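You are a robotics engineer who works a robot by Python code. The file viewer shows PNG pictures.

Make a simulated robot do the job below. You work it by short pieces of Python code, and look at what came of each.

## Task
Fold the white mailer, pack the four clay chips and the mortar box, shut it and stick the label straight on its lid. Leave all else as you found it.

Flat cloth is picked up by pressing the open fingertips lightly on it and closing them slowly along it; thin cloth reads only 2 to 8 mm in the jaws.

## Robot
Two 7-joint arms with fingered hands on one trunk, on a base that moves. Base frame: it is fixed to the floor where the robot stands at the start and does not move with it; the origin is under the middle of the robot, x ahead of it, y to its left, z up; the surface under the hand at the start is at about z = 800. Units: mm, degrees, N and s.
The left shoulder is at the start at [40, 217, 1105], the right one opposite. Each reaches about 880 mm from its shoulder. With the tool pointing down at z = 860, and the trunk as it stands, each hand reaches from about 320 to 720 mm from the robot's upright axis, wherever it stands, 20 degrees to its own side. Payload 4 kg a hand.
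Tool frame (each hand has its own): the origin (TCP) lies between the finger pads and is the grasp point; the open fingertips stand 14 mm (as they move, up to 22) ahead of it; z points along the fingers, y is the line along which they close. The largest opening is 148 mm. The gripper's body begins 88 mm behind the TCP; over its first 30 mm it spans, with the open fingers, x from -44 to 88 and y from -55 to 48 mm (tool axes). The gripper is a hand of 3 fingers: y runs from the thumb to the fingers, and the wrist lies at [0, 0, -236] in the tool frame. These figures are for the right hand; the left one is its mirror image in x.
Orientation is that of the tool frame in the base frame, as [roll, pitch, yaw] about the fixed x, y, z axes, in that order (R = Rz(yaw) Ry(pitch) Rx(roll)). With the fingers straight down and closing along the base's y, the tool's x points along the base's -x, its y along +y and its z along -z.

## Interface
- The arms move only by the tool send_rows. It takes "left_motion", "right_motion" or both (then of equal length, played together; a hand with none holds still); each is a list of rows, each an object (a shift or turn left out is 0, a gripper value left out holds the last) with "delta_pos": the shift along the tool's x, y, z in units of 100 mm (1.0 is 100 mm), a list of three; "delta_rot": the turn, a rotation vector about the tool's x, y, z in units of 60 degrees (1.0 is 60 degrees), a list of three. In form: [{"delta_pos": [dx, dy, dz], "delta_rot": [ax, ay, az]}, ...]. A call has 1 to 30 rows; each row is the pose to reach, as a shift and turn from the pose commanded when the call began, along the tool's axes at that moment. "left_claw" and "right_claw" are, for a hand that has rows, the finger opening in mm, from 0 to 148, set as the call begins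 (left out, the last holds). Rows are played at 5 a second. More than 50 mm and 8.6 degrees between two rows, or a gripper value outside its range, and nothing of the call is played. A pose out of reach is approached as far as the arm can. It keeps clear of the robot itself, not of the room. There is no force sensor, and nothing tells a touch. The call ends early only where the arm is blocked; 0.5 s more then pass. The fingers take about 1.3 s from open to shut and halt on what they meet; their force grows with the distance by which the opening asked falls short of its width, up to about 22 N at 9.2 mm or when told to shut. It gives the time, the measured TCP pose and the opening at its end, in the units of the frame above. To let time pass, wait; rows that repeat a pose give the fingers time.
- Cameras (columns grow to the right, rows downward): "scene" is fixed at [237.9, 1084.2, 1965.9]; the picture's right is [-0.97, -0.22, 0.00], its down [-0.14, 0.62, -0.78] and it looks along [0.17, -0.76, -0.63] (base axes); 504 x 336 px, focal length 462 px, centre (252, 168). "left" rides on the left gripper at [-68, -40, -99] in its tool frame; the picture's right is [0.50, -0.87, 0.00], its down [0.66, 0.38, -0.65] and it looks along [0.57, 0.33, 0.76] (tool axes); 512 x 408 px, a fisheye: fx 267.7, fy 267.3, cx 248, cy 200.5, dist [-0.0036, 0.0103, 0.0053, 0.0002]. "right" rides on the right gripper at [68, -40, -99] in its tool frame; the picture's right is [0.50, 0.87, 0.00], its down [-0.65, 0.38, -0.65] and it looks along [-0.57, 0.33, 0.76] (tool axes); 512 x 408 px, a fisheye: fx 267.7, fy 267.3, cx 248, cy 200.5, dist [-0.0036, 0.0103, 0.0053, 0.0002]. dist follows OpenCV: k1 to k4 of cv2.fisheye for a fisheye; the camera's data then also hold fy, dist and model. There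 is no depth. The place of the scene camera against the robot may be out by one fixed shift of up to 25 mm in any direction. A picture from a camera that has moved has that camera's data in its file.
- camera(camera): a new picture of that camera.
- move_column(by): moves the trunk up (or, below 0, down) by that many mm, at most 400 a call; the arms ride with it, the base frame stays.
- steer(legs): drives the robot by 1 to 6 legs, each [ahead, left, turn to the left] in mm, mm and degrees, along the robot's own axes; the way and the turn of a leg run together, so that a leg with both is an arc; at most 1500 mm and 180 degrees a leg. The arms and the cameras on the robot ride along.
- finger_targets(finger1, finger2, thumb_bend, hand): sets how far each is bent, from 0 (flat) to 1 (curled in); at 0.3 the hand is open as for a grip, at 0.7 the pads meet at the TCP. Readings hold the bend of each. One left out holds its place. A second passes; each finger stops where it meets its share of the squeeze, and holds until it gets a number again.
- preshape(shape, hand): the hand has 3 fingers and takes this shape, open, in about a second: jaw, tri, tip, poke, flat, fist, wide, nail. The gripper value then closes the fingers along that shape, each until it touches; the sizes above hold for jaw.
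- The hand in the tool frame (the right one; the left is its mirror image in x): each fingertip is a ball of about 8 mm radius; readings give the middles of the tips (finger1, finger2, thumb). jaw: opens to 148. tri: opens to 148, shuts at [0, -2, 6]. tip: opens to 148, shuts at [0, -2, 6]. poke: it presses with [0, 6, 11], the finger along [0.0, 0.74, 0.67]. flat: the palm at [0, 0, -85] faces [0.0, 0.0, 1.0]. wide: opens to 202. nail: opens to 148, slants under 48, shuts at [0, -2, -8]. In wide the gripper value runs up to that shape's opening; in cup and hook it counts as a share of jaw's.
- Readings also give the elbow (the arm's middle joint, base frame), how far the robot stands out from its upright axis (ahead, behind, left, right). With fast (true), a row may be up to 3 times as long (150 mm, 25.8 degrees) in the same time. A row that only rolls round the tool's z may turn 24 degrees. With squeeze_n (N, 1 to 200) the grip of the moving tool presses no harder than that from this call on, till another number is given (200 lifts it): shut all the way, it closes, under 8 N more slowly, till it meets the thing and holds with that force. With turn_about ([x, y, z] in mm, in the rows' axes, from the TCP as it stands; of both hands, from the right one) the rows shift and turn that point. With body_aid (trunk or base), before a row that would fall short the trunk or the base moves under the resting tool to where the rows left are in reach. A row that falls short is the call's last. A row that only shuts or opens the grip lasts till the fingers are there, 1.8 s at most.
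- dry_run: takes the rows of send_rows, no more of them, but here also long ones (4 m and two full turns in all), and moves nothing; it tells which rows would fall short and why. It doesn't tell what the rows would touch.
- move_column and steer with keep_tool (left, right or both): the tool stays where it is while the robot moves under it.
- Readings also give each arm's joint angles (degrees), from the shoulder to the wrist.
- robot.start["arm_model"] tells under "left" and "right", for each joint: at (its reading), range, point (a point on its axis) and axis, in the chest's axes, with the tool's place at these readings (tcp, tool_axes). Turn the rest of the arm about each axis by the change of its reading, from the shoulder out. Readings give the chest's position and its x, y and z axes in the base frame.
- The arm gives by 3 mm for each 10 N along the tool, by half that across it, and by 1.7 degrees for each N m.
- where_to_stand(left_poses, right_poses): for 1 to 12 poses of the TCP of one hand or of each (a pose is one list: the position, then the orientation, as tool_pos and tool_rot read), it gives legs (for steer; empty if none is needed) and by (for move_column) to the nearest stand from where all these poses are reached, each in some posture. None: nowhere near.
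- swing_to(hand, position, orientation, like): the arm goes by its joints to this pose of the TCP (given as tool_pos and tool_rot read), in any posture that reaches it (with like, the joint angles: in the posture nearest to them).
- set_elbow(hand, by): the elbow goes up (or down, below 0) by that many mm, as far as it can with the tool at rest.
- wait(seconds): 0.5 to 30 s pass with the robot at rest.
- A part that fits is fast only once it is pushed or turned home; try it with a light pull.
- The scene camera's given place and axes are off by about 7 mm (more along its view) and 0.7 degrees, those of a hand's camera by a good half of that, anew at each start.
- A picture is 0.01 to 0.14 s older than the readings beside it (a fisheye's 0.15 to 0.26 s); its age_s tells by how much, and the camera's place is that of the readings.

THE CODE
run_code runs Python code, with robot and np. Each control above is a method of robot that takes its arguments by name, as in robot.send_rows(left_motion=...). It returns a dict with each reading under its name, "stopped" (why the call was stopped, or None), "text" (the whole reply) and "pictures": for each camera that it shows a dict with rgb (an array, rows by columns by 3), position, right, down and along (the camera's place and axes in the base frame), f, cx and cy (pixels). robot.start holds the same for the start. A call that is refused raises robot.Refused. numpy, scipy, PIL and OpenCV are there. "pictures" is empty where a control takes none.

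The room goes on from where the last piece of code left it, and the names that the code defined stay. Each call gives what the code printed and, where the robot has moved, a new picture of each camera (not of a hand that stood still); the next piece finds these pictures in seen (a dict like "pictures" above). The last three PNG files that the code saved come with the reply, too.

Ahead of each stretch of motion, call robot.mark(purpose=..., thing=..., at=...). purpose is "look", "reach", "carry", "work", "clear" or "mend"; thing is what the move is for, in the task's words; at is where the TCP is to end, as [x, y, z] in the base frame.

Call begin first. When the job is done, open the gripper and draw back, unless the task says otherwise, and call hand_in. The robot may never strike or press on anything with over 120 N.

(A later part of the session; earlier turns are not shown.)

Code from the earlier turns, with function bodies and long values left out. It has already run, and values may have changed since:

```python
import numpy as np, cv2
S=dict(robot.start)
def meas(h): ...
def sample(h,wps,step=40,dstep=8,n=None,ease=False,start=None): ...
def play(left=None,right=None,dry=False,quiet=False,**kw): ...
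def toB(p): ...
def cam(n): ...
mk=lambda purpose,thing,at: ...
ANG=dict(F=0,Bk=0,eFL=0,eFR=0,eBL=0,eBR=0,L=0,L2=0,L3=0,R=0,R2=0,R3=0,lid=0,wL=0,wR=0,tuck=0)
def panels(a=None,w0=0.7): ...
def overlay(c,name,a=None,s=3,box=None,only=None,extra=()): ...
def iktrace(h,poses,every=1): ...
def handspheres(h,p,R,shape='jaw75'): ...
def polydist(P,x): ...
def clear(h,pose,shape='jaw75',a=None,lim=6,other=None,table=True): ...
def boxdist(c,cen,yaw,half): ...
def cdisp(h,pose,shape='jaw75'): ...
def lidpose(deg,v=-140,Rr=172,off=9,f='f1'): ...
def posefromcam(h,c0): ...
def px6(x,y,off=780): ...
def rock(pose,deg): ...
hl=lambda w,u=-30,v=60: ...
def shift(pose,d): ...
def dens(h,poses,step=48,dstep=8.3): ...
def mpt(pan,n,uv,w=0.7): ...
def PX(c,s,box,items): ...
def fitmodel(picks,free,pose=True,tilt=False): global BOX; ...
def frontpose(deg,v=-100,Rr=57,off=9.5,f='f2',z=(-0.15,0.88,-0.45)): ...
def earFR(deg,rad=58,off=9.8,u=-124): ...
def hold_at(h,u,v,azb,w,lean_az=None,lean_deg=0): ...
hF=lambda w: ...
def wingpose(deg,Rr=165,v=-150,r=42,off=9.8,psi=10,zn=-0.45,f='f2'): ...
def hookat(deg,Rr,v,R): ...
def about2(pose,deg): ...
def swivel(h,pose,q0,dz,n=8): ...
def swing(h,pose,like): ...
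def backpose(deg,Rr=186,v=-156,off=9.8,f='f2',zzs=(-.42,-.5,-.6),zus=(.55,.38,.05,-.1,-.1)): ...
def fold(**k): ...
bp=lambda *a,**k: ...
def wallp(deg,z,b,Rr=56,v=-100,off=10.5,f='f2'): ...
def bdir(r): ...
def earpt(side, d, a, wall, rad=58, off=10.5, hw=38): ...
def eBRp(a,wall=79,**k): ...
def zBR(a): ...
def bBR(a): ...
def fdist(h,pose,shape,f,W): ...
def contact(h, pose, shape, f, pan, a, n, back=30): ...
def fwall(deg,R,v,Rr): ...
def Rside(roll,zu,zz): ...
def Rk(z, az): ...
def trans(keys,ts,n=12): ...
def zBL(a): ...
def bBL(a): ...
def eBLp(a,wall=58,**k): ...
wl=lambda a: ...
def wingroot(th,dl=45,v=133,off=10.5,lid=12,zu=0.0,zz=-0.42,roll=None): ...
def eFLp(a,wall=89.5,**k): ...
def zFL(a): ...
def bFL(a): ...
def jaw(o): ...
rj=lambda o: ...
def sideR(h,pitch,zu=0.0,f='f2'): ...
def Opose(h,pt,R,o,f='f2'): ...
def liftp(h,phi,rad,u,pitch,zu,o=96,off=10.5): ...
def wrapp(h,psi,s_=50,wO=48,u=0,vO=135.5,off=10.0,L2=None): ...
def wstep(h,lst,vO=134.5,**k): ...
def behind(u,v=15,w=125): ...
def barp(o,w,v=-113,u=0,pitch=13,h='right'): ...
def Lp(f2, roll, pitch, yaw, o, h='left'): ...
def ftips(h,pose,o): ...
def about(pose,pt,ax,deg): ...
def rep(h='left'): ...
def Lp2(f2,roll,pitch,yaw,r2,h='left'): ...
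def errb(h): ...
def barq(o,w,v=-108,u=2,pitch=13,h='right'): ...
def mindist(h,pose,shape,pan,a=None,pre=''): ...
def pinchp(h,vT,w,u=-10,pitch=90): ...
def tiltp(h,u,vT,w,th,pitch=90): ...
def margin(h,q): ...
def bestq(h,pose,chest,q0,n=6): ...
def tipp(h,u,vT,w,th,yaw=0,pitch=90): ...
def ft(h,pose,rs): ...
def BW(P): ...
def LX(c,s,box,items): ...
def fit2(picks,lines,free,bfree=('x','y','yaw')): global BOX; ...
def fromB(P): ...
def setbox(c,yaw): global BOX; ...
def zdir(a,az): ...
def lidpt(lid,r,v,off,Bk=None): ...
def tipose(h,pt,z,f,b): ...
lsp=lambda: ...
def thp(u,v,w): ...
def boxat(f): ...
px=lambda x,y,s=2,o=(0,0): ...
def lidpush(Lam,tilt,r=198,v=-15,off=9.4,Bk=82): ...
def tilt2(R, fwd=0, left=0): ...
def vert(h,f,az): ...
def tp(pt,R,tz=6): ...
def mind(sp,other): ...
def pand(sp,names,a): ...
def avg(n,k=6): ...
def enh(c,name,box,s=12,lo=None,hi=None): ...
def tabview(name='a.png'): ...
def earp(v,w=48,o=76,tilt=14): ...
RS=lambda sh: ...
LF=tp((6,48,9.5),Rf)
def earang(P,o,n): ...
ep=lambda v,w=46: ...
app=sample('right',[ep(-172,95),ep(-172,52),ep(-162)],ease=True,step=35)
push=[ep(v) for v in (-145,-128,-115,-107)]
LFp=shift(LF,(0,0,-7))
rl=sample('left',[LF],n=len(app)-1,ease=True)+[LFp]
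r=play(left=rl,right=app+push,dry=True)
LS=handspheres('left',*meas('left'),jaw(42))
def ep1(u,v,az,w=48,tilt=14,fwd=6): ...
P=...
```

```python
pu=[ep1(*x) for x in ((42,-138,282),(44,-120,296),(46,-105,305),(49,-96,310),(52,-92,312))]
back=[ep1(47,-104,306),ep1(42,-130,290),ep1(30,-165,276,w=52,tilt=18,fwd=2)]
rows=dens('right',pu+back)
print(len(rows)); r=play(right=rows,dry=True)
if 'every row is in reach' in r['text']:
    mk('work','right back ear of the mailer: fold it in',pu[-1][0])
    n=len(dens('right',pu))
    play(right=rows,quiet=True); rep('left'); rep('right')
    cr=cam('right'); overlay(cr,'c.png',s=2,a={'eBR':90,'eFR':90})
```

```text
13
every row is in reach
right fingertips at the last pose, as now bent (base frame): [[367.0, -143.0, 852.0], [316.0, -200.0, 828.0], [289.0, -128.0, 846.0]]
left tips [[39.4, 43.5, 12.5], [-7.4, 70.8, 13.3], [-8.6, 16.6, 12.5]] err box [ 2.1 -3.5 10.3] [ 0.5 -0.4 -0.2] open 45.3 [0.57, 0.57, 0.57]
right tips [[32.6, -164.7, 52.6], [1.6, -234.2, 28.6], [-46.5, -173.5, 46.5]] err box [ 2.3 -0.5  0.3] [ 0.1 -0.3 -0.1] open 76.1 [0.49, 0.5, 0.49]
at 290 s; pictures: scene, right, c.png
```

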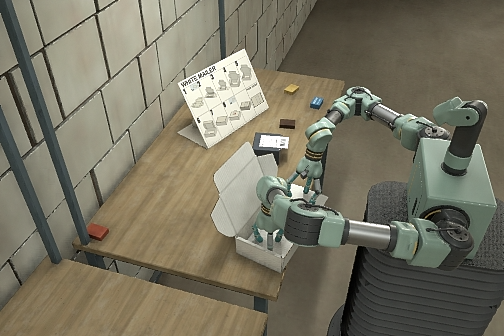

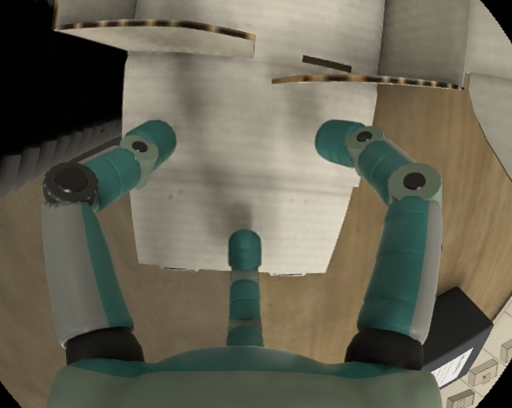

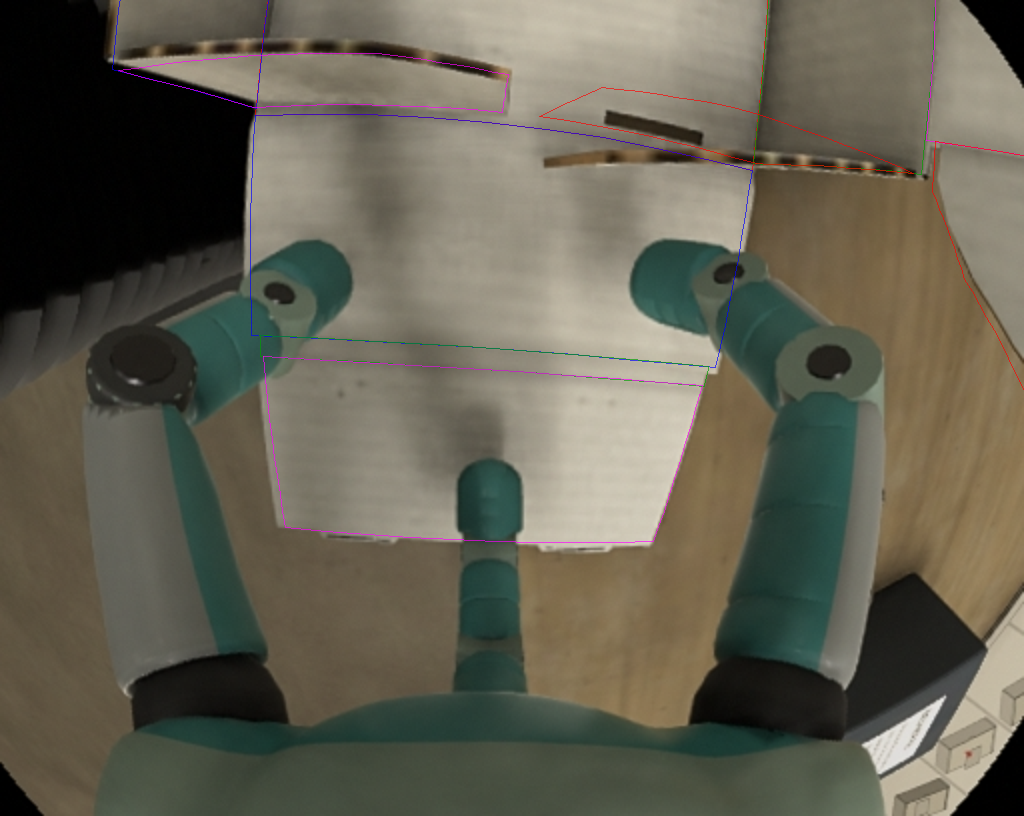

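```python
picks=[(cr,'eBR',(136,-199.5),px(545,163)),(cr,'Bk',(154.5,-122.5),px(927,177)),(cr,'F',(-154,-122.5),px(108,60)),(cr,'eFR',(-136,-199.5),px(508,74)),(cr,'R3',(-75.3,-275.5),px(278,526)),(cr,'R3',(75.3,-275.5),px(653,544)),(cr,'R',(82,-197.5),px(716,372)),(cr,'base',(-82,-122.5),px(256,108))]
fit2(picks,[],['F','Bk','eBR','eFR'])
for u,v,az,fw in ((52,-92,312,6),(56,-86,316,10),(59,-84,318,12),(62,-83,320,14)):
    P=ep1(u,v,az,fwd=fw,w=52); print(u,v,az,earang(P,76,'eBR'),ftips('right',P,76)['th'],ftips('right',P,76)['f2'],clear('right',P,jaw(76),a={'eBR':179},other=LS,lim=8))
```

```text
c [387.8  22. ] T [-208.6   30.2] {'yaw': -18.1} {'F': 84.9, 'Bk': 92.6, 'eBR': 78.2, 'eFR': 90.2}
res [ 6.8 15.   2.7  0.8  1.1  2.8  1.6  1.9] []
52 -92 312 (np.float64(153.0), 'f12') [  -5.3 -143.5   33.1] [  70.4 -167.2   35.1] palm/wR:-9 body/wR:8
56 -86 316 (np.float64(160.0), 'f12') [   4.2 -141.3   28.8] [  80.7 -159.9   37.6] palm/wR:-7 f20/wR:3
59 -84 318 (np.float64(164.0), 'f1tip') [  10.1 -141.2   27. ] [  86.8 -157.2   39.3] palm/wR:-7 f20/wR:-1
62 -83 320 (np.float64(168.0), 'f1tip') [  16.1 -141.9   25.4] [  92.7 -155.3   41.1] palm/wR:-7 f20/wR:-4 f1tip/eBR:8
at 290 s; pictures: none, as the robot has not moved
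```

```python
setbox((385.1,23.4),-17); ANG.update(F=86,Bk=85,eBR=80,eFR=90)
picks=[(cr,'eBR',(110,-199.5),px(545,163)),(cr,'F',(-154,-122.5),px(108,60)),(cr,'eFR',(-136,-199.5),px(508,74)),(cr,'R3',(-75.3,-275.5),px(278,526)),(cr,'R3',(75.3,-275.5),px(653,544)),(cr,'R',(82,-197.5),px(716,372)),(cr,'base',(-82,-122.5),px(256,108)),(cr,'base',(82,-122.5),px(753,165))]
fit2(picks,[],['eBR','eFR'])
for u,v,az,fw in ((52,-92,312,6),(56,-86,316,10),(59,-84,318,12),(62,-83,320,14)):
    P=ep1(u,v,az,fwd=fw,w=52); print(u,v,az,earang(P,76,'eBR'),ftips('right',P,76)['th'],ftips('right',P,76)['f2'],clear('right',P,jaw(76),a={'eBR':179},other=LS,lim=8))
```

```text
c [386.1  23.3] T [-210.4   31.3] {'yaw': -17.6} {'eBR': 78.7, 'eFR': 90.0}
res [8.8 2.8 0.9 1.2 2.3 2.2 1.5 0.7] []
52 -92 312 (np.float64(144.0), 'f12') [  -5.3 -143.5   33.1] [  70.4 -167.2   35.1] 
56 -86 316 (np.float64(151.0), 'f1tip') [   4.2 -141.3   28.8] [  80.7 -159.9   37.6] 
59 -84 318 (np.float64(155.0), 'f1tip') [  10.1 -141.2   27. ] [  86.8 -157.2   39.3] 
62 -83 320 (np.float64(159.0), 'f1tip') [  16.1 -141.9   25.4] [  92.7 -155.3   41.1] f20/wR:6
at 290 s; pictures: none, as the robot has not moved
```

```python
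pu=dens('right',[ep1(42,-138,285),ep1(46,-108,303),ep1(53,-91,313,fwd=9,w=51),ep1(62,-83,320,fwd=14,w=52)])
r=play(right=pu,dry=True)
if 'every row is in reach' in r['text']:
    mk('work','right back ear of the mailer: fold it in',pu[-1][0])
    play(right=pu,quiet=True); rep('right')
    cr=cam('right'); overlay(cr,'b.png',s=2,a={'eBR':159,'eFR':90})
    back=dens('right',[ep1(50,-98,310,fwd=9,w=51),ep1(42,-130,292),ep1(30,-168,276,w=54,tilt=20,fwd=2)])
    play(right=back,quiet=True); rep('left'); rep('right')
    cr=cam('right'); overlay(cr,'c.png',s=2,a={'eBR':90,'eFR':90})
```

```text
every row is in reach
right fingertips at the last pose, as now bent (base frame): [[421.0, -74.0, 852.0], [429.0, -153.0, 841.0], [359.0, -117.0, 825.0]]
right tips [[64.0, -80.9, 51.3], [96.0, -153.1, 40.1], [19.1, -140.6, 24.1]] err box [ 2.8  1.6 -1. ] [-0.  -0.   0.1] open 75.5 [0.5, 0.5, 0.49]
left tips [[35.8, 45.9, 12.6], [-10.3, 70.6, 12.5], [-9.4, 19.2, 12.3]] err box [ 0.6 -2.5  9.3] [ 0.6 -0.1 -0. ] open 44.3 [0.58, 0.58, 0.58]
right tips [[31.0, -167.3, 53.1], [0.0, -236.7, 26.9], [-48.0, -176.7, 47.2]] err box [ 0.8 -0.8 -1. ] [ 0.1  0.1 -0.1] open 75.7 [0.49, 0.5, 0.49]
at 295 s; pictures: scene, b.png, c.png
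```

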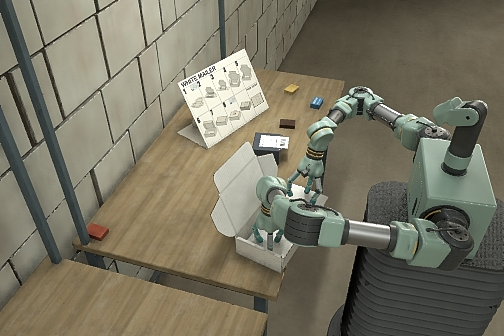

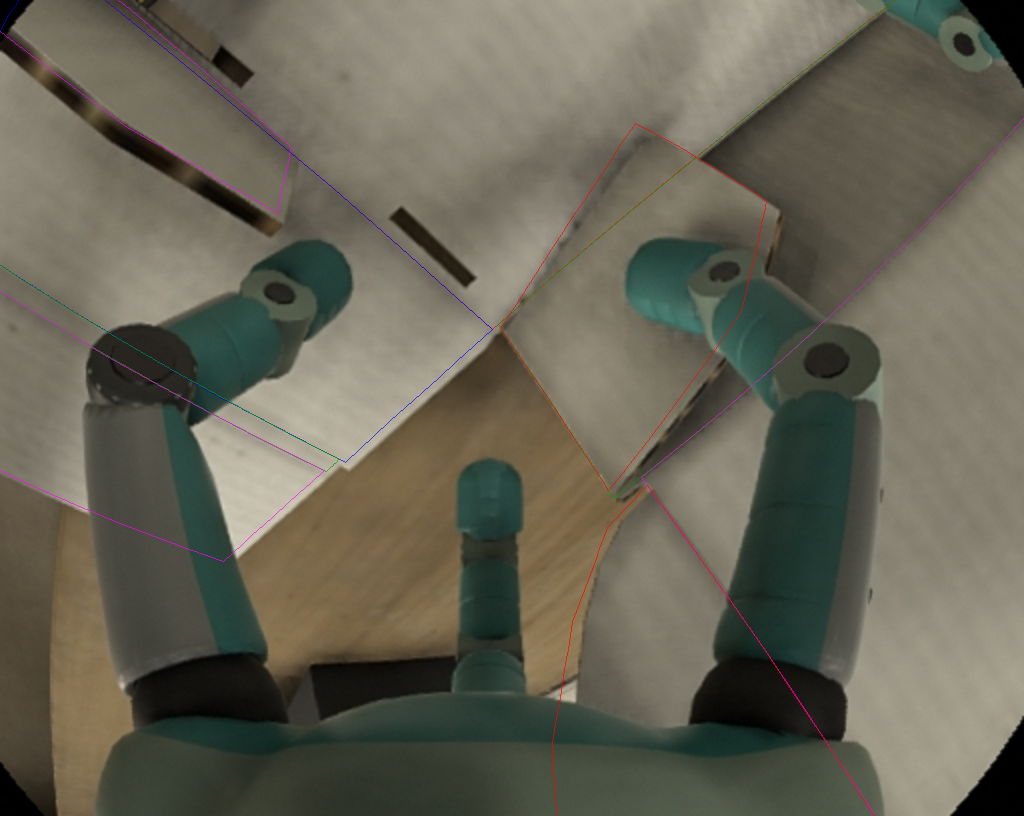

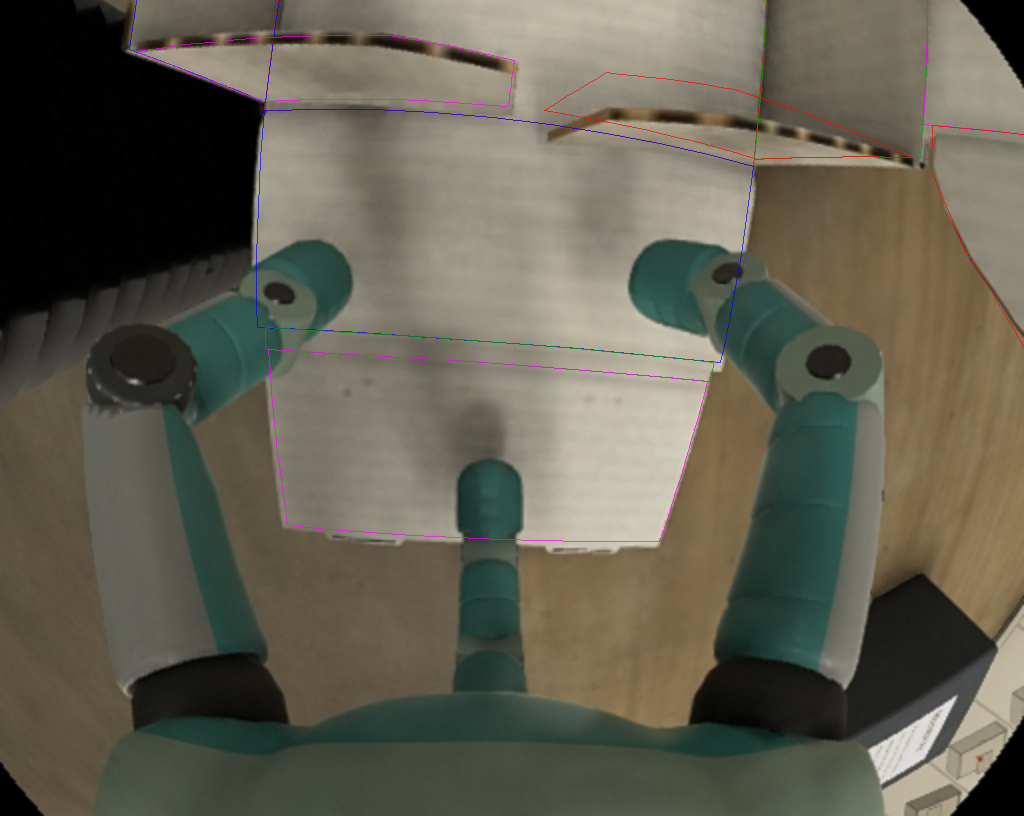

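```python
ANG.update(eBR=84,eFR=90); LS=handspheres('left',*meas('left'),jaw(45))
def f2p(u,v,w,pitch,o=96,zu=0): return Opose('right',(u,v,w),sideR('right',pitch,zu),o)
Wh=[f2p(-12,-275,30,52),f2p(-25,-304,14,34),f2p(-27,-303,-12,26),f2p(-27,-285,-14.5,24),f2p(-27,-259,-14,24)]
hook=sample('right',Wh,ease=True,step=30)
for P in hook: print(toB(P[0]),ftips('right',P,96)['f2'],clear('right',P,jaw(96),other=LS,lim=5))
LR=[(12,131,-26,24,0),(27,127,-24,22,0),(42,121,-20,19,0),(57,112,-15,14,0),(71,101,-10,9,0),(83,88,-7,4,0),(88,68,-6,2,0),(89,50,-6,4,0)]
lift=[liftp('right',*x) for x in LR]
for x,P in zip(LR,lift): print(x[0],toB(P[0]),ftips('right',P,96)['f1'],clear('right',P,jaw(96),a={'R':x[0]},other=LS,lim=5))
play(right=hook+lift,dry=True); iktrace('right',hook+lift,3)
```

```text
[  -8.  -204.    53.5] [  -2.8 -252.3   25.6] 
[  -9.9 -218.4   60.8] [  -7.1 -263.3   27.4] 
[ -11.7 -232.8   68. ] [ -11.4 -273.6   29.6] 
[ -16.4 -249.4   67.2] [ -16.4 -285.2   24.1] 
[ -21.5 -266.3   65. ] [ -21.5 -296.6   17.8] 
[ -25.6 -279.6   57. ] [ -25.6 -303.8    6.5] 
[ -27.  -278.9   40.1] [ -27.  -297.4  -12.8] 
[ -27.  -252.4   39.1] [ -27.  -269.6  -14.2] f22/R3:4
[ -27.  -241.8   39.3] [ -27. -259.  -14.] f22/R3:3 f21/R3:4
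12 [ -26.  -238.1   71. ] [  22.2 -221.3   94. ] f2tip/R3:1 f22/R3:1 f21/R3:4
27 [ -24.  -227.6  102.9] [  24.2 -211.6  126.5] f2tip/R3:1 f22/R3:3
42 [ -20.  -209.5  128.5] [  28.2 -194.7  152.9] f2tip/R3:1 f22/R3:4
57 [ -15.  -187.1  144.4] [  33.2 -174.6  170. ] f2tip/R3:1
71 [ -10.  -165.   148.7] [  38.2 -154.7  175.3] f2tip/R3:1
83 [  -7.  -148.2  142.8] [  41.2 -140.3  170.1] f2tip/R3:1 f2tip/R2:4
88 [  -6.  -141.9  124.2] [  42.2 -135.   151.8] f1tip/R3:-5 thtip/R3:-5 f12/R3:0 th2/R3:0 f2tip/R:1 f2tip/R2:2
89 [  -6.  -138.5  106.5] [  42.2 -130.5  133.9] thtip/R3:-6 f1tip/R3:-6 th2/R3:-2 f12/R3:-2 f2tip/R:1 f2tip/eFR:5
every row is in reach
right fingertips at the last pose, as now bent (base frame): [[380.0, -112.0, 929.0], [340.0, -104.0, 860.0], [304.0, -88.0, 929.0]]
0 e0.0 [  79.6   57.7  -83.8  123.4 -116.9   79.2  -94.4] elb [ 141.2 -499.1 1067.3] wr [ -13.3 -299.6  268.8]
3 e0.0 [  66.8   75.1  -76.6  123.4  -91.2   54.4 -108.4] elb [  39.  -552.6 1061.9] wr [ -16.4 -413.4  236.3]
6 e0.1 [  44.6   81.5  -72.1  114.9  -41.8   38.8 -160.9] elb [ -11.7 -564.5 1051.4] wr [ -27.  -491.7  141.2]
9 e0.0 [  51.3   78.5  -73.7  119.4  -48.6   34.2 -146.4] elb [   8.2 -559.5 1046.9] wr [ -26.  -453.4  166.7]
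12 e0.0 [  54.1   73.6  -68.   121.2  -42.8   30.7 -142. ] elb [  36.  -549.6 1036.4] wr [ -15.  -415.8  201.4]
15 e0.0 [  37.3   61.7  -55.2  114.6  -32.4   29.9 -159.9] elb [  55.9 -516.8  959. ] wr [  -6.  -377.4  132.4]
16 e0.0 [  38.2   61.1  -57.6  113.6  -34.3   29.3 -159.1] elb [  59.4 -514.4  957.3] wr [  -6.  -373.5  122.9]
at 295 s; pictures: scene
```

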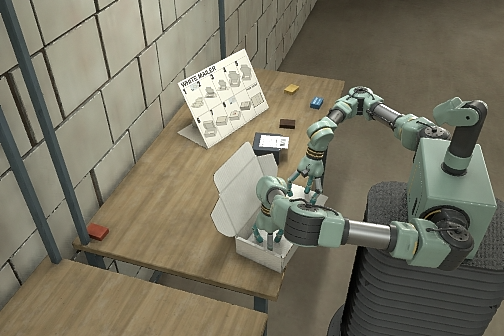

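```python
mk('reach','right side flap of the mailer',hook[-1][0])
play(right=hook,right_claw=96,quiet=True); rep('right')
cr=cam('right'); overlay(cr,'a.png',s=2)
ok=np.linalg.norm(errb('right'))<5 and abs(S['right_opening']-96)<6
print(ok)
if ok:
    mk('work','right side flap of the mailer: raise it',lift[2][0])
    play(right=dens('right',[liftp('right',3,132,-27,24,0)]+lift[:3]),quiet=True); rep('right'); rep('left')
    cr=cam('right'); overlay(cr,'c.png',s=2,a={'R':42}); cs=cam('scene'); overlay(cs,'b.png',s=6,box=(205,120,355,285),a={'R':42})
```

```text
right tips [[24.4, -225.9, 59.8], [-23.9, -258.4, -16.3], [-73.3, -224.0, 60.3]] err box [ 2.5  0.3 -2.4] [ 0.1  0.1 -0.2] open 95.1 [0.44, 0.44, 0.45]
True
right tips [[29.4, -196.4, 152.9], [-18.4, -223.9, 72.6], [-68.3, -194.7, 153.4]] err box [ 0.5 -0.8  0.2] [-0.1  0.  -0.1] open 97.4 [0.44, 0.43, 0.44]
left tips [[36.1, 46.1, 11.6], [-10.3, 70.7, 12.3], [-9.5, 19.2, 12.3]] err box [ 0.6 -2.5  9.2] [ 0.3 -0.1 -0.1] open 45.2 [0.58, 0.58, 0.58]
at 299 s; pictures: scene, right, a.png, c.png, b.png
```

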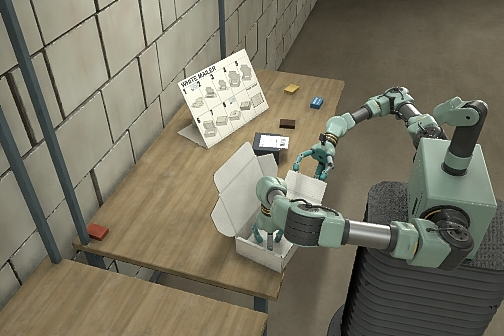

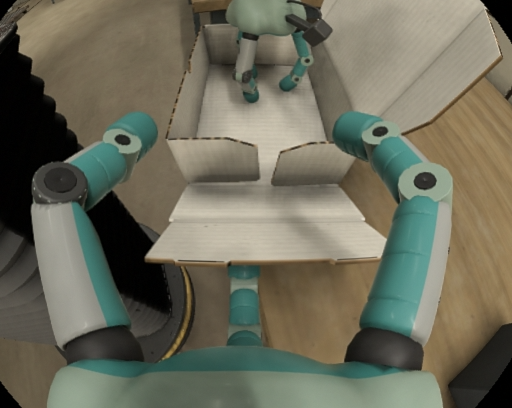

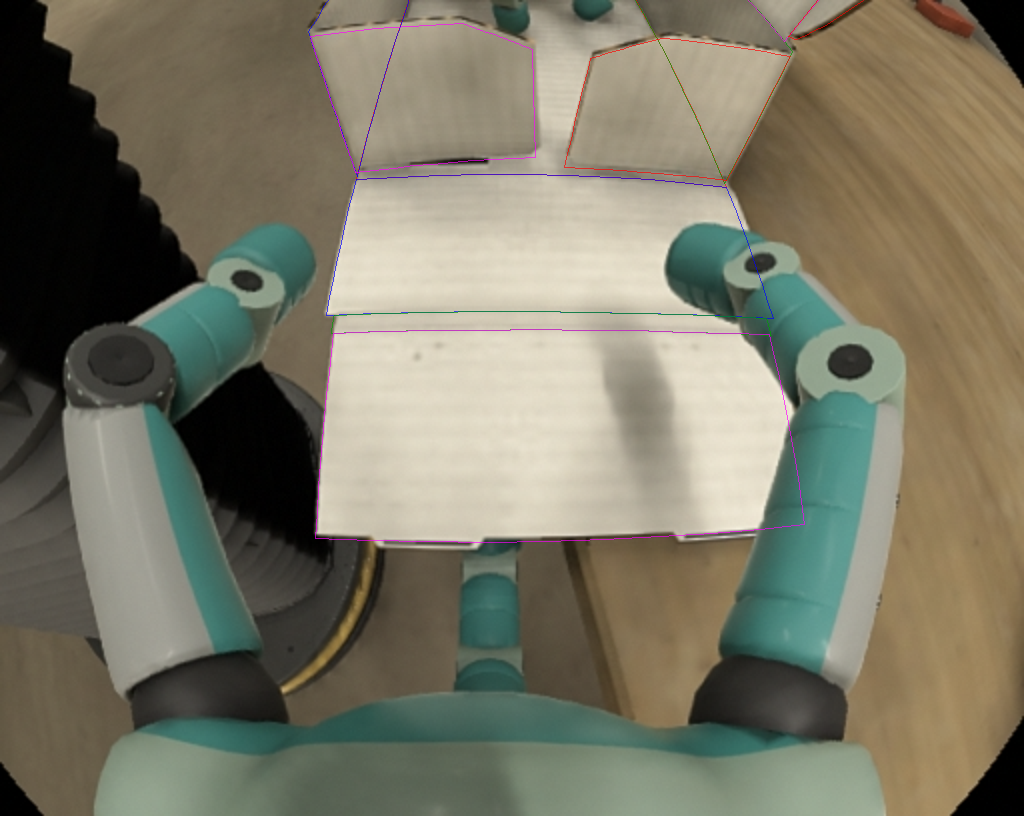

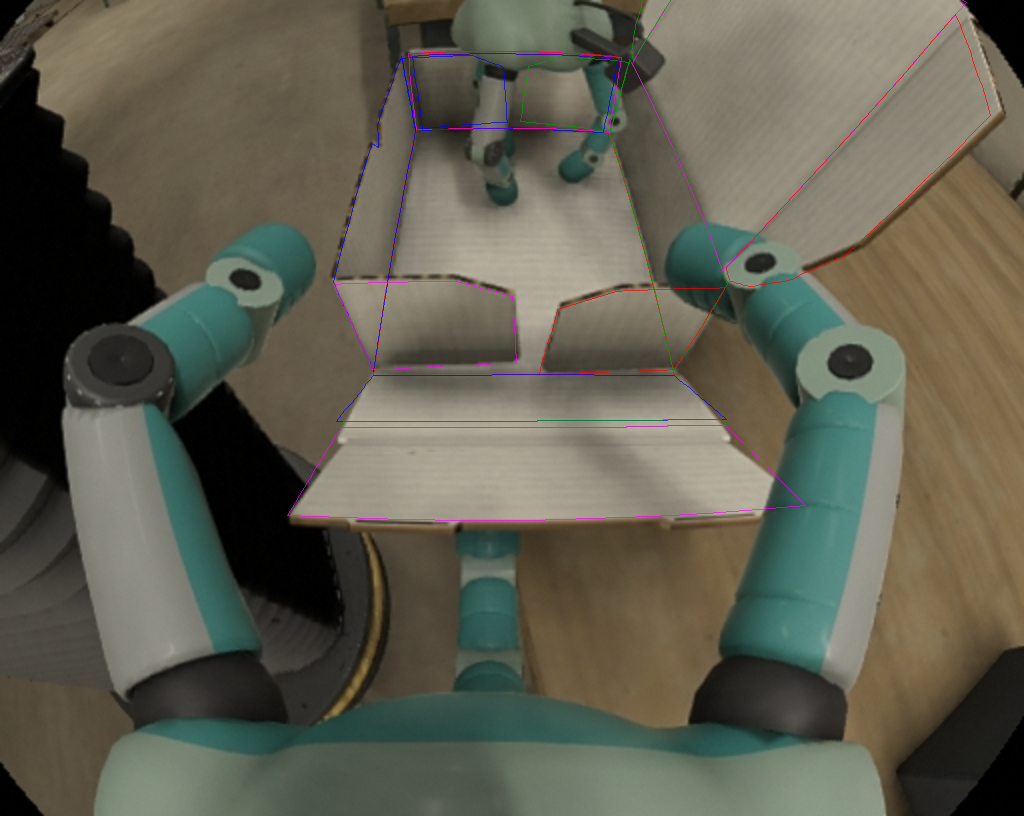

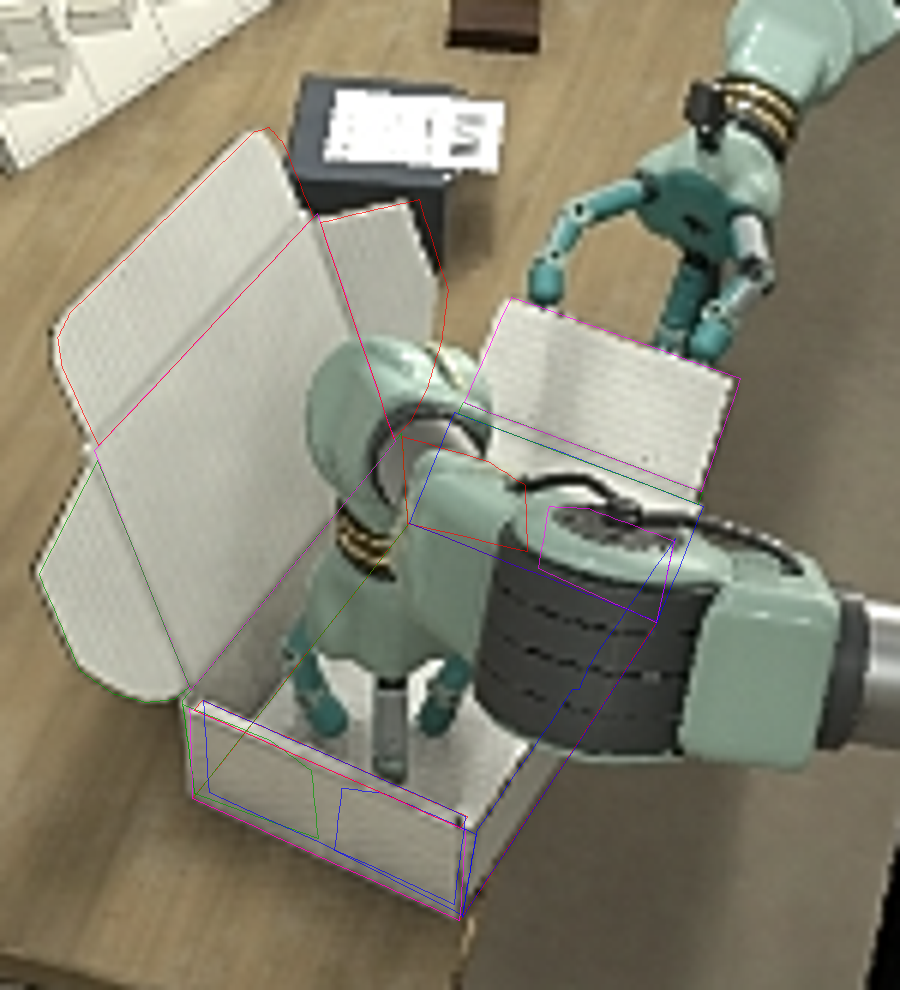

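```python
LR2=[(57,112,-15,14,0),(71,101,-10,9,0),(83,89,-7,4,0),(90,82,-6,1,0),(90,64,-6,1,0),(90,50,-6,3,0)]
lift2=dens('right',[liftp('right',*x) for x in LR2])
r=play(right=lift2,dry=True)
if 'every row is in reach' in r['text']:
    mk('work','right side flap of the mailer: raise it',lift2[-1][0])
    play(right=lift2); rep('right'); rep('left'); ANG.update(R=90,R2=5,R3=5,eBR=90)
    cr=cam('right'); overlay(cr,'c.png',s=2); cs=cam('scene'); overlay(cs,'b.png',s=6,box=(205,120,355,285))
```

```text
every row is in reach
right fingertips at the last pose, as now bent (base frame): [[388.0, -115.0, 933.0], [341.0, -105.0, 849.0], [295.0, -86.0, 934.0]]
["right joints allow a turn about the tool's z of: [360.0, -30.0]"]
right pos [ 340.2 -108.6  905.2] err [ 1.8 -1.6 -1.4] angerr 0.4 open 96.3 bend [0.44, 0.44, 0.44] q [32.3, 59.8, -50.4, 114.3, -39.3, 30.8, -156.2] elb [52.0, -511.8, 944.3]
right tips [[44.7, -132.8, 133.2], [-4.5, -136.2, 48.9], [-52.6, -131.5, 133.3]] err box [ 2.2 -1.  -1.4] [ 0.3  0.1 -0.2] open 96.3 [0.44, 0.44, 0.44]
left tips [[35.1, 45.4, 11.9], [-10.1, 70.7, 12.3], [-9.1, 18.4, 11.5]] err box [ 0.7 -2.4  9.3] [ 0.2 -0.5 -0.1] open 45.0 [0.58, 0.58, 0.58]
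at 300 s; pictures: scene, right, c.png, b.png
```

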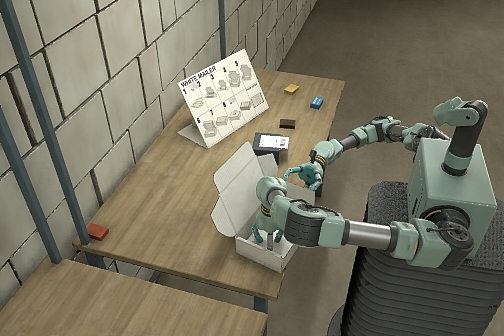

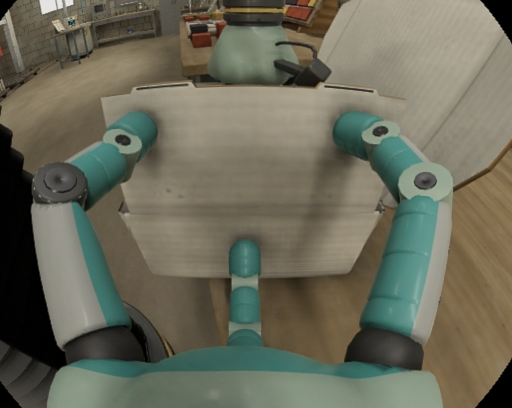

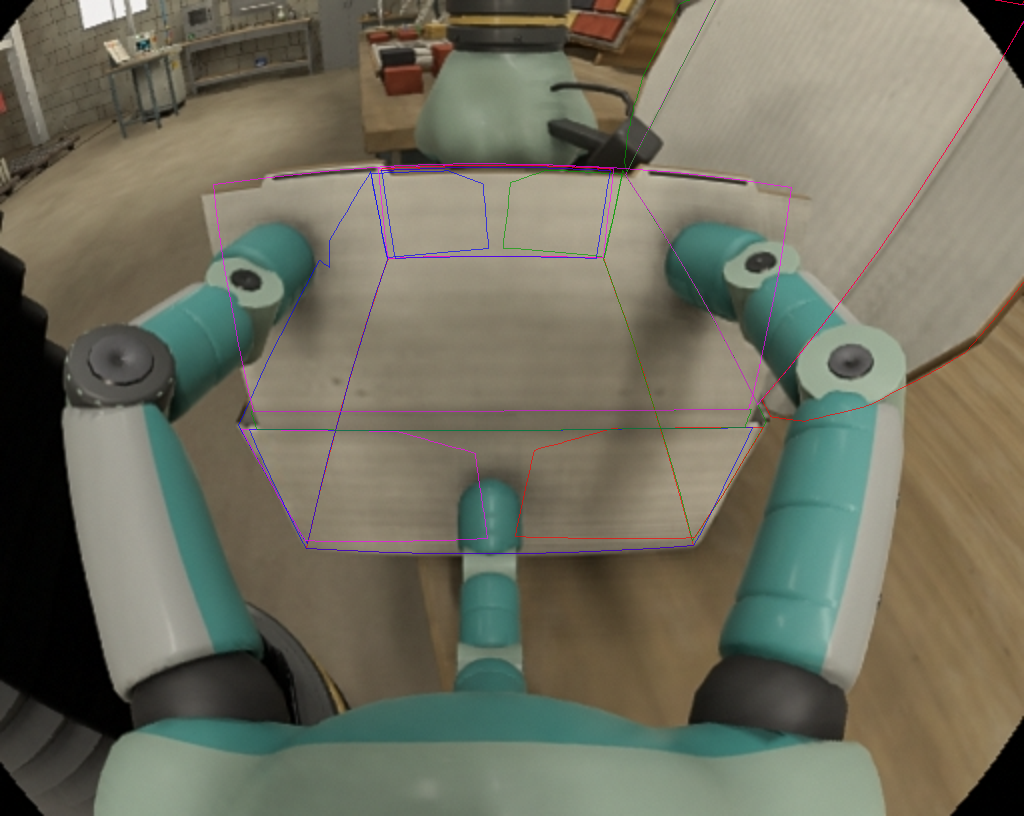

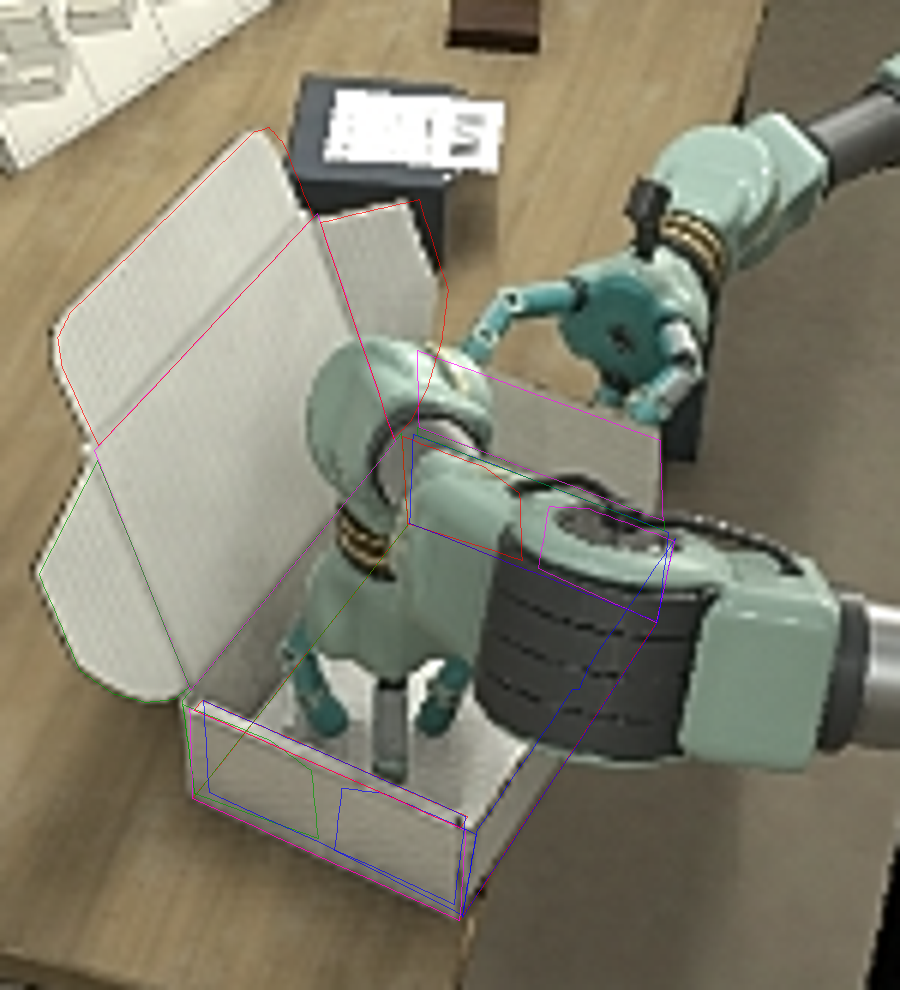

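```python
WR=[(15,50,53),(30,51,52),(45,52,51),(60,52,50),(75,52,50),(88,52,50),(106,51,50),(122,52,50),(138,46,48),(154,40,46),(165,36,44)]
Wp=[]
for psi,wO,s_ in WR:
    P,o,pitch=wrapp('right',psi,s_=s_,wO=wO,u=-5,vO=133.5); Wp.append((P,o))
    print(psi,'o %.0f pitch %.0f'%(o,pitch),toB(P[0]),ftips('right',P,o)['f1'],clear('right',P,jaw(o),a={'R2':psi/2,'R3':psi/2},other=LS,lim=4))
play(right=dens('right',[p for p,o in Wp]),dry=True); iktrace('right',[p for p,o in Wp],2)
```

```text
15 o 98 pitch 9 [  -5.  -130.4  106.9] [  44.1 -120.   133.9] f2tip/R:-1 f1tip/R3:1 thtip/R3:1 f2tip/eFR:2 f22/R:4
30 o 96 pitch 19 [  -5.  -120.7  105.6] [  43.3 -105.8  130. ] f2tip/R:-1 f1tip/R3:0 thtip/R3:0 f2tip/eFR:2 f22/R:4
45 o 93 pitch 30 [  -5.  -111.9  102.2] [ 42.  -93.3 122.8] f2tip/R:-1 f1tip/R3:0 thtip/R3:0 f2tip/eFR:2 f22/R:4
60 o 90 pitch 40 [  -5.  -104.6   96.4] [ 40.6 -83.2 112.9] f2tip/R:-1 f1tip/R3:0 thtip/R3:0 f2tip/eFR:2 f22/R:4
75 o 87 pitch 50 [ -5.  -98.4  89.5] [ 39.2 -75.  101.4] f2tip/R:-1 f1tip/R3:0 thtip/R3:0 f2tip/eFR:2 f22/R:3
88 o 83 pitch 59 [ -5.  -94.6  82.5] [ 37.5 -70.5  90. ] f2tip/R:-1 f1tip/R3:0 thtip/R3:0 f2tip/eFR:2 f22/R:3
106 o 76 pitch 71 [ -5.  -92.2  71.5] [ 34.6 -68.6  73.2] f2tip/R:-1 f1tip/R3:0 thtip/R3:0 f2tip/eFR:2 f22/R:2
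122 o 68 pitch 84 [ -5.  -92.6  62.4] [ 31.2 -71.2  58.6] f2tip/R:-1 f1tip/R3:0 thtip/R3:0 f22/R:2 f2tip/eFR:2 cam/o_body:7 f11/o_cam:10 f10/o_cam:10
138 o 57 pitch 89 [ -5.  -97.2  52.5] [ 26.5 -78.9  46.7] cam/o_body:-3 f2tip/R:-1 f1tip/R3:0 thtip/R3:0 f22/R:2 f2tip/eFR:2 f12/R3:4 th2/R3:4
154 o 44 pitch 93 [  -5.  -103.6   44.5] [ 20.7 -89.   37.8] cam/o_body:-4 f2tip/R:-1 f1tip/R3:0 thtip/R3:0 f22/R:2 f2tip/eFR:2 f12/R3:4 th2/R3:4 cam/o_palm:4 cam/o_cam:11
165 o 33 pitch 93 [  -5.  -108.9   40.8] [ 16.1 -97.   34.2] f2tip/R:-1 f1tip/R3:0 thtip/R3:0 cam/o_body:1 f2tip/eFR:2 f22/R:2 f12/R3:3 th2/R3:3 cam/o_palm:4 cam/o_cam:11
every row is in reach
right fingertips at the last pose, as now bent (base frame): [[404.0, -67.0, 833.0], [332.0, -133.0, 837.0], [312.0, -38.0, 833.0]]
0 e0.1 [  43.5   61.5  -61.1  115.6  -47.2   27.2 -143.1] elb [  70.9 -514.2  970.6] wr [  -5.  -363.1  144.1]
2 e0.1 [ 71.6  59.6 -83.4 120.4 -89.7  33.  -93. ] elb [ 125.4 -505.2 1040.6] wr [  -4.8 -317.   218.3]
4 e0.0 [  85.8   49.7  -91.4  119.2 -107.    55.2  -77.9] elb [ 182.4 -464.2 1084.4] wr [  -4.9 -250.4  269.5]
6 e0.0 [  96.2   36.  -100.5  112.4 -109.8   74.2  -76.6] elb [ 235.  -395.7 1132.6] wr [  -5.  -168.6  294.4]
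8 e0.0 [ 101.    23.9 -108.7  103.7 -108.6   87.1  -80.2] elb [ 264.  -326.2 1160.9] wr [  -5.  -100.4  288.1]
10 e0.0 [ 101.    22.8 -110.9  103.1 -109.2   88.7  -80.8] elb [ 266.2 -320.4 1159.9] wr [ -5.  -97.3 276.1]
at 300 s; pictures: scene
```

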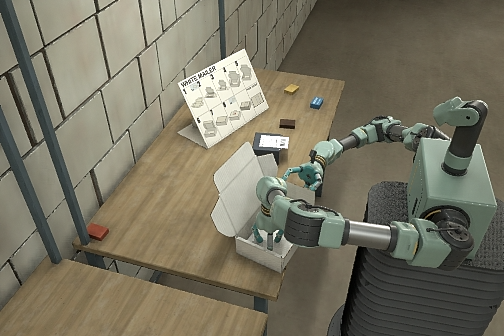

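```python
mk('work','right side wall of the mailer: roll it over the ears',Wp[6][0][0])
play(right=dens('right',[p for p,o in Wp[:3]]),quiet=True); rep('right')
play(right=dens('right',[p for p,o in Wp[3:6]]),right_claw=84,quiet=True); rep('right'); rep('left')
ANG.update(R2=44,R3=44)
cr=cam('right'); overlay(cr,'c.png',s=2); cs=cam('scene'); overlay(cs,'b.png',s=6,box=(205,120,355,285))
```

```text
right tips [[44.2, -95.0, 123.4], [-3.2, -136.8, 50.1], [-52.7, -94.5, 124.2]] err box [ 1.1 -2.2  0.4] [ 0.3  0.1 -0.1] open 97.0 [0.44, 0.43, 0.44]
right tips [[41.2, -67.8, 92.7], [-1.6, -134.4, 52.6], [-45.1, -69.3, 90.9]] err box [2.3 1.  1.4] [ 0.2 -0.1 -0.2] open 84.7 [0.47, 0.47, 0.48]
left tips [[35.1, 45.4, 11.9], [-10.1, 70.6, 12.3], [-9.0, 18.3, 11.5]] err box [ 0.8 -2.5  9.3] [ 0.2 -0.3 -0. ] open 44.5 [0.58, 0.58, 0.58]
at 304 s; pictures: scene, right, c.png, b.png
```

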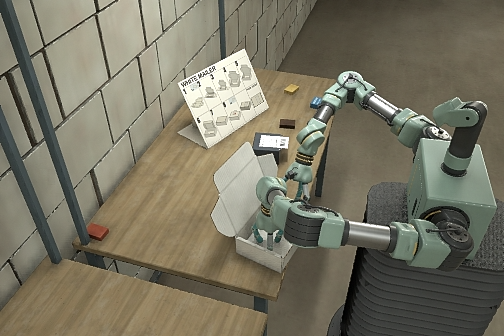

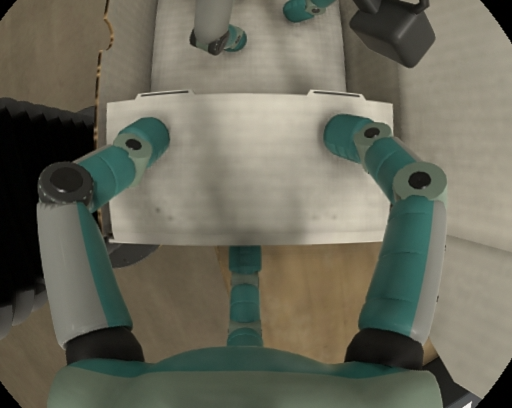

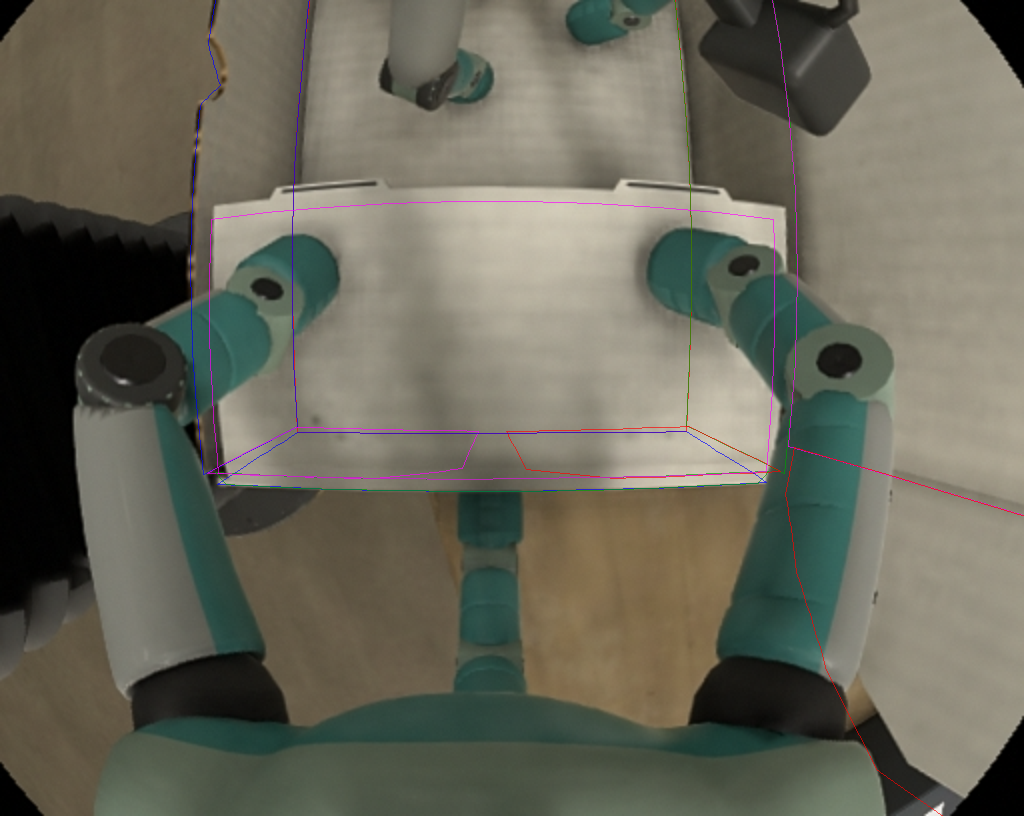

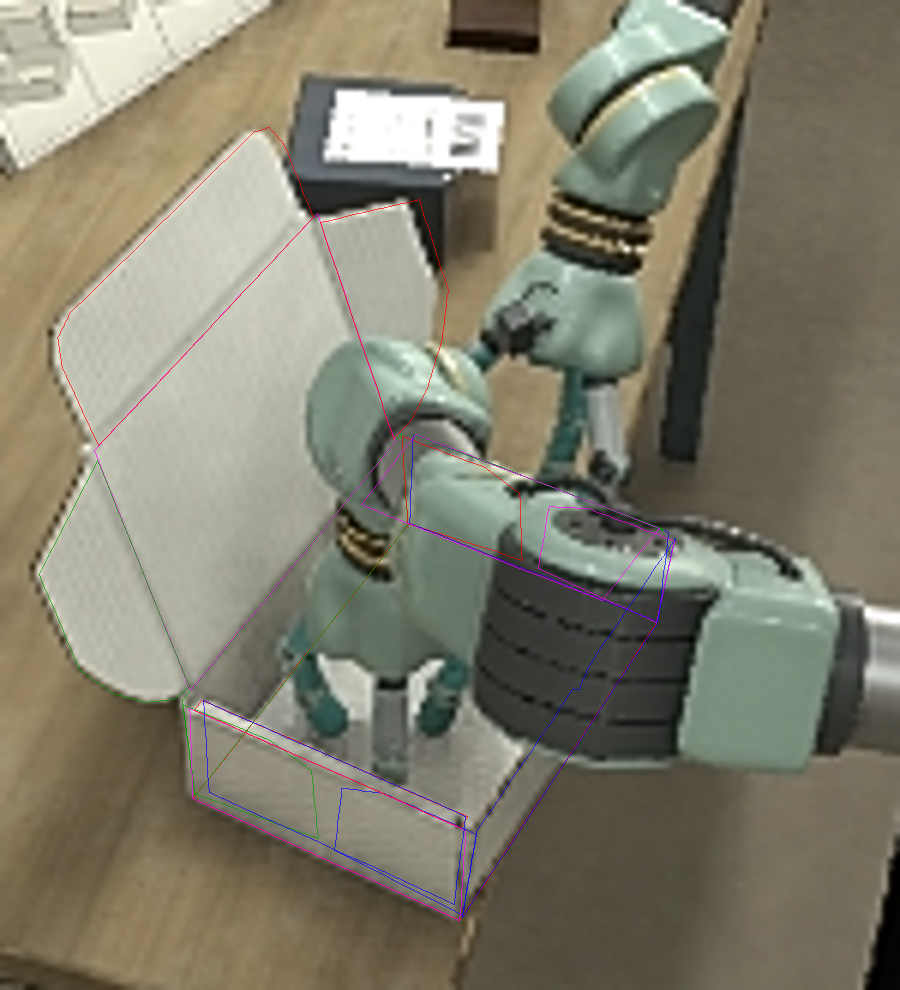

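```python
Lh=tp((8,72,78),tilt2(vert('left','f2',110),0,-10))
rl=[shift(LF,(0,0,14)),tp((7,54,52),tilt2(vert('left','f2',117),0,-3)),tp((8,66,70),tilt2(vert('left','f2',113),0,-7)),Lh]
LS2=handspheres('left',*Lh,jaw(45))
for P in rl: print(clear('left',P,jaw(45),lim=6,a={'R2':60,'R3':60}))
for (P,o),x in list(zip(Wp,WR))[6:]: print(x[0],clear('right',P,jaw(o),a={'R2':x[0]/2,'R3':x[0]/2},other=LS2,lim=0))
rr=sample('right',[Wp[6][0],Wp[7][0]],n=5)
r=play(left=rl,right=rr,dry=True)
if 'every row is in reach' in r['text']:
    mk('work','right side wall of the mailer: roll it over the ears',rr[-1][0])
    play(left=rl,right=rr,right_claw=68,quiet=True); rep('right'); rep('left')
    ANG.update(R2=61,R3=61)
    cr=cam('right'); overlay(cr,'c.png',s=2); cs=cam('scene'); overlay(cs,'b.png',s=6,box=(205,120,355,285))
```

```text
f22/L3:4 f22/L2:4 f21/L2:6 f21/L3:6
f22/L2:3 f22/L3:3
106 f2tip/R:-1
122 f2tip/R:-1
138 f2tip/R:-1
154 f2tip/R:-1
165 f2tip/R:-1
every row is in reach
left fingertips at the last pose, as now bent (base frame): [[441.0, 74.0, 880.0], [413.0, 118.0, 875.0], [388.0, 72.0, 884.0]]
right fingertips at the last pose, as now bent (base frame): [[405.0, -51.0, 859.0], [340.0, -112.0, 850.0], [321.0, -26.0, 858.0]]
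right tips [[22.1, -76.1, 59.0], [-4.3, -124.5, 52.1], [-26.6, -77.8, 59.4]] err box [1.3 1.2 0. ] [ 0.2  0.2 -0.1] open 44.9 [0.58, 0.56, 0.59]
left tips [[38.3, 63.7, 80.4], [-3.7, 97.4, 74.6], [-12.2, 45.6, 83.1]] err box [-1.1 -2.7  1. ] [ 0.1  0.1 -0.1] open 45.4 [0.57, 0.58, 0.57]
at 306 s; pictures: scene, right, left, c.png, b.png
```

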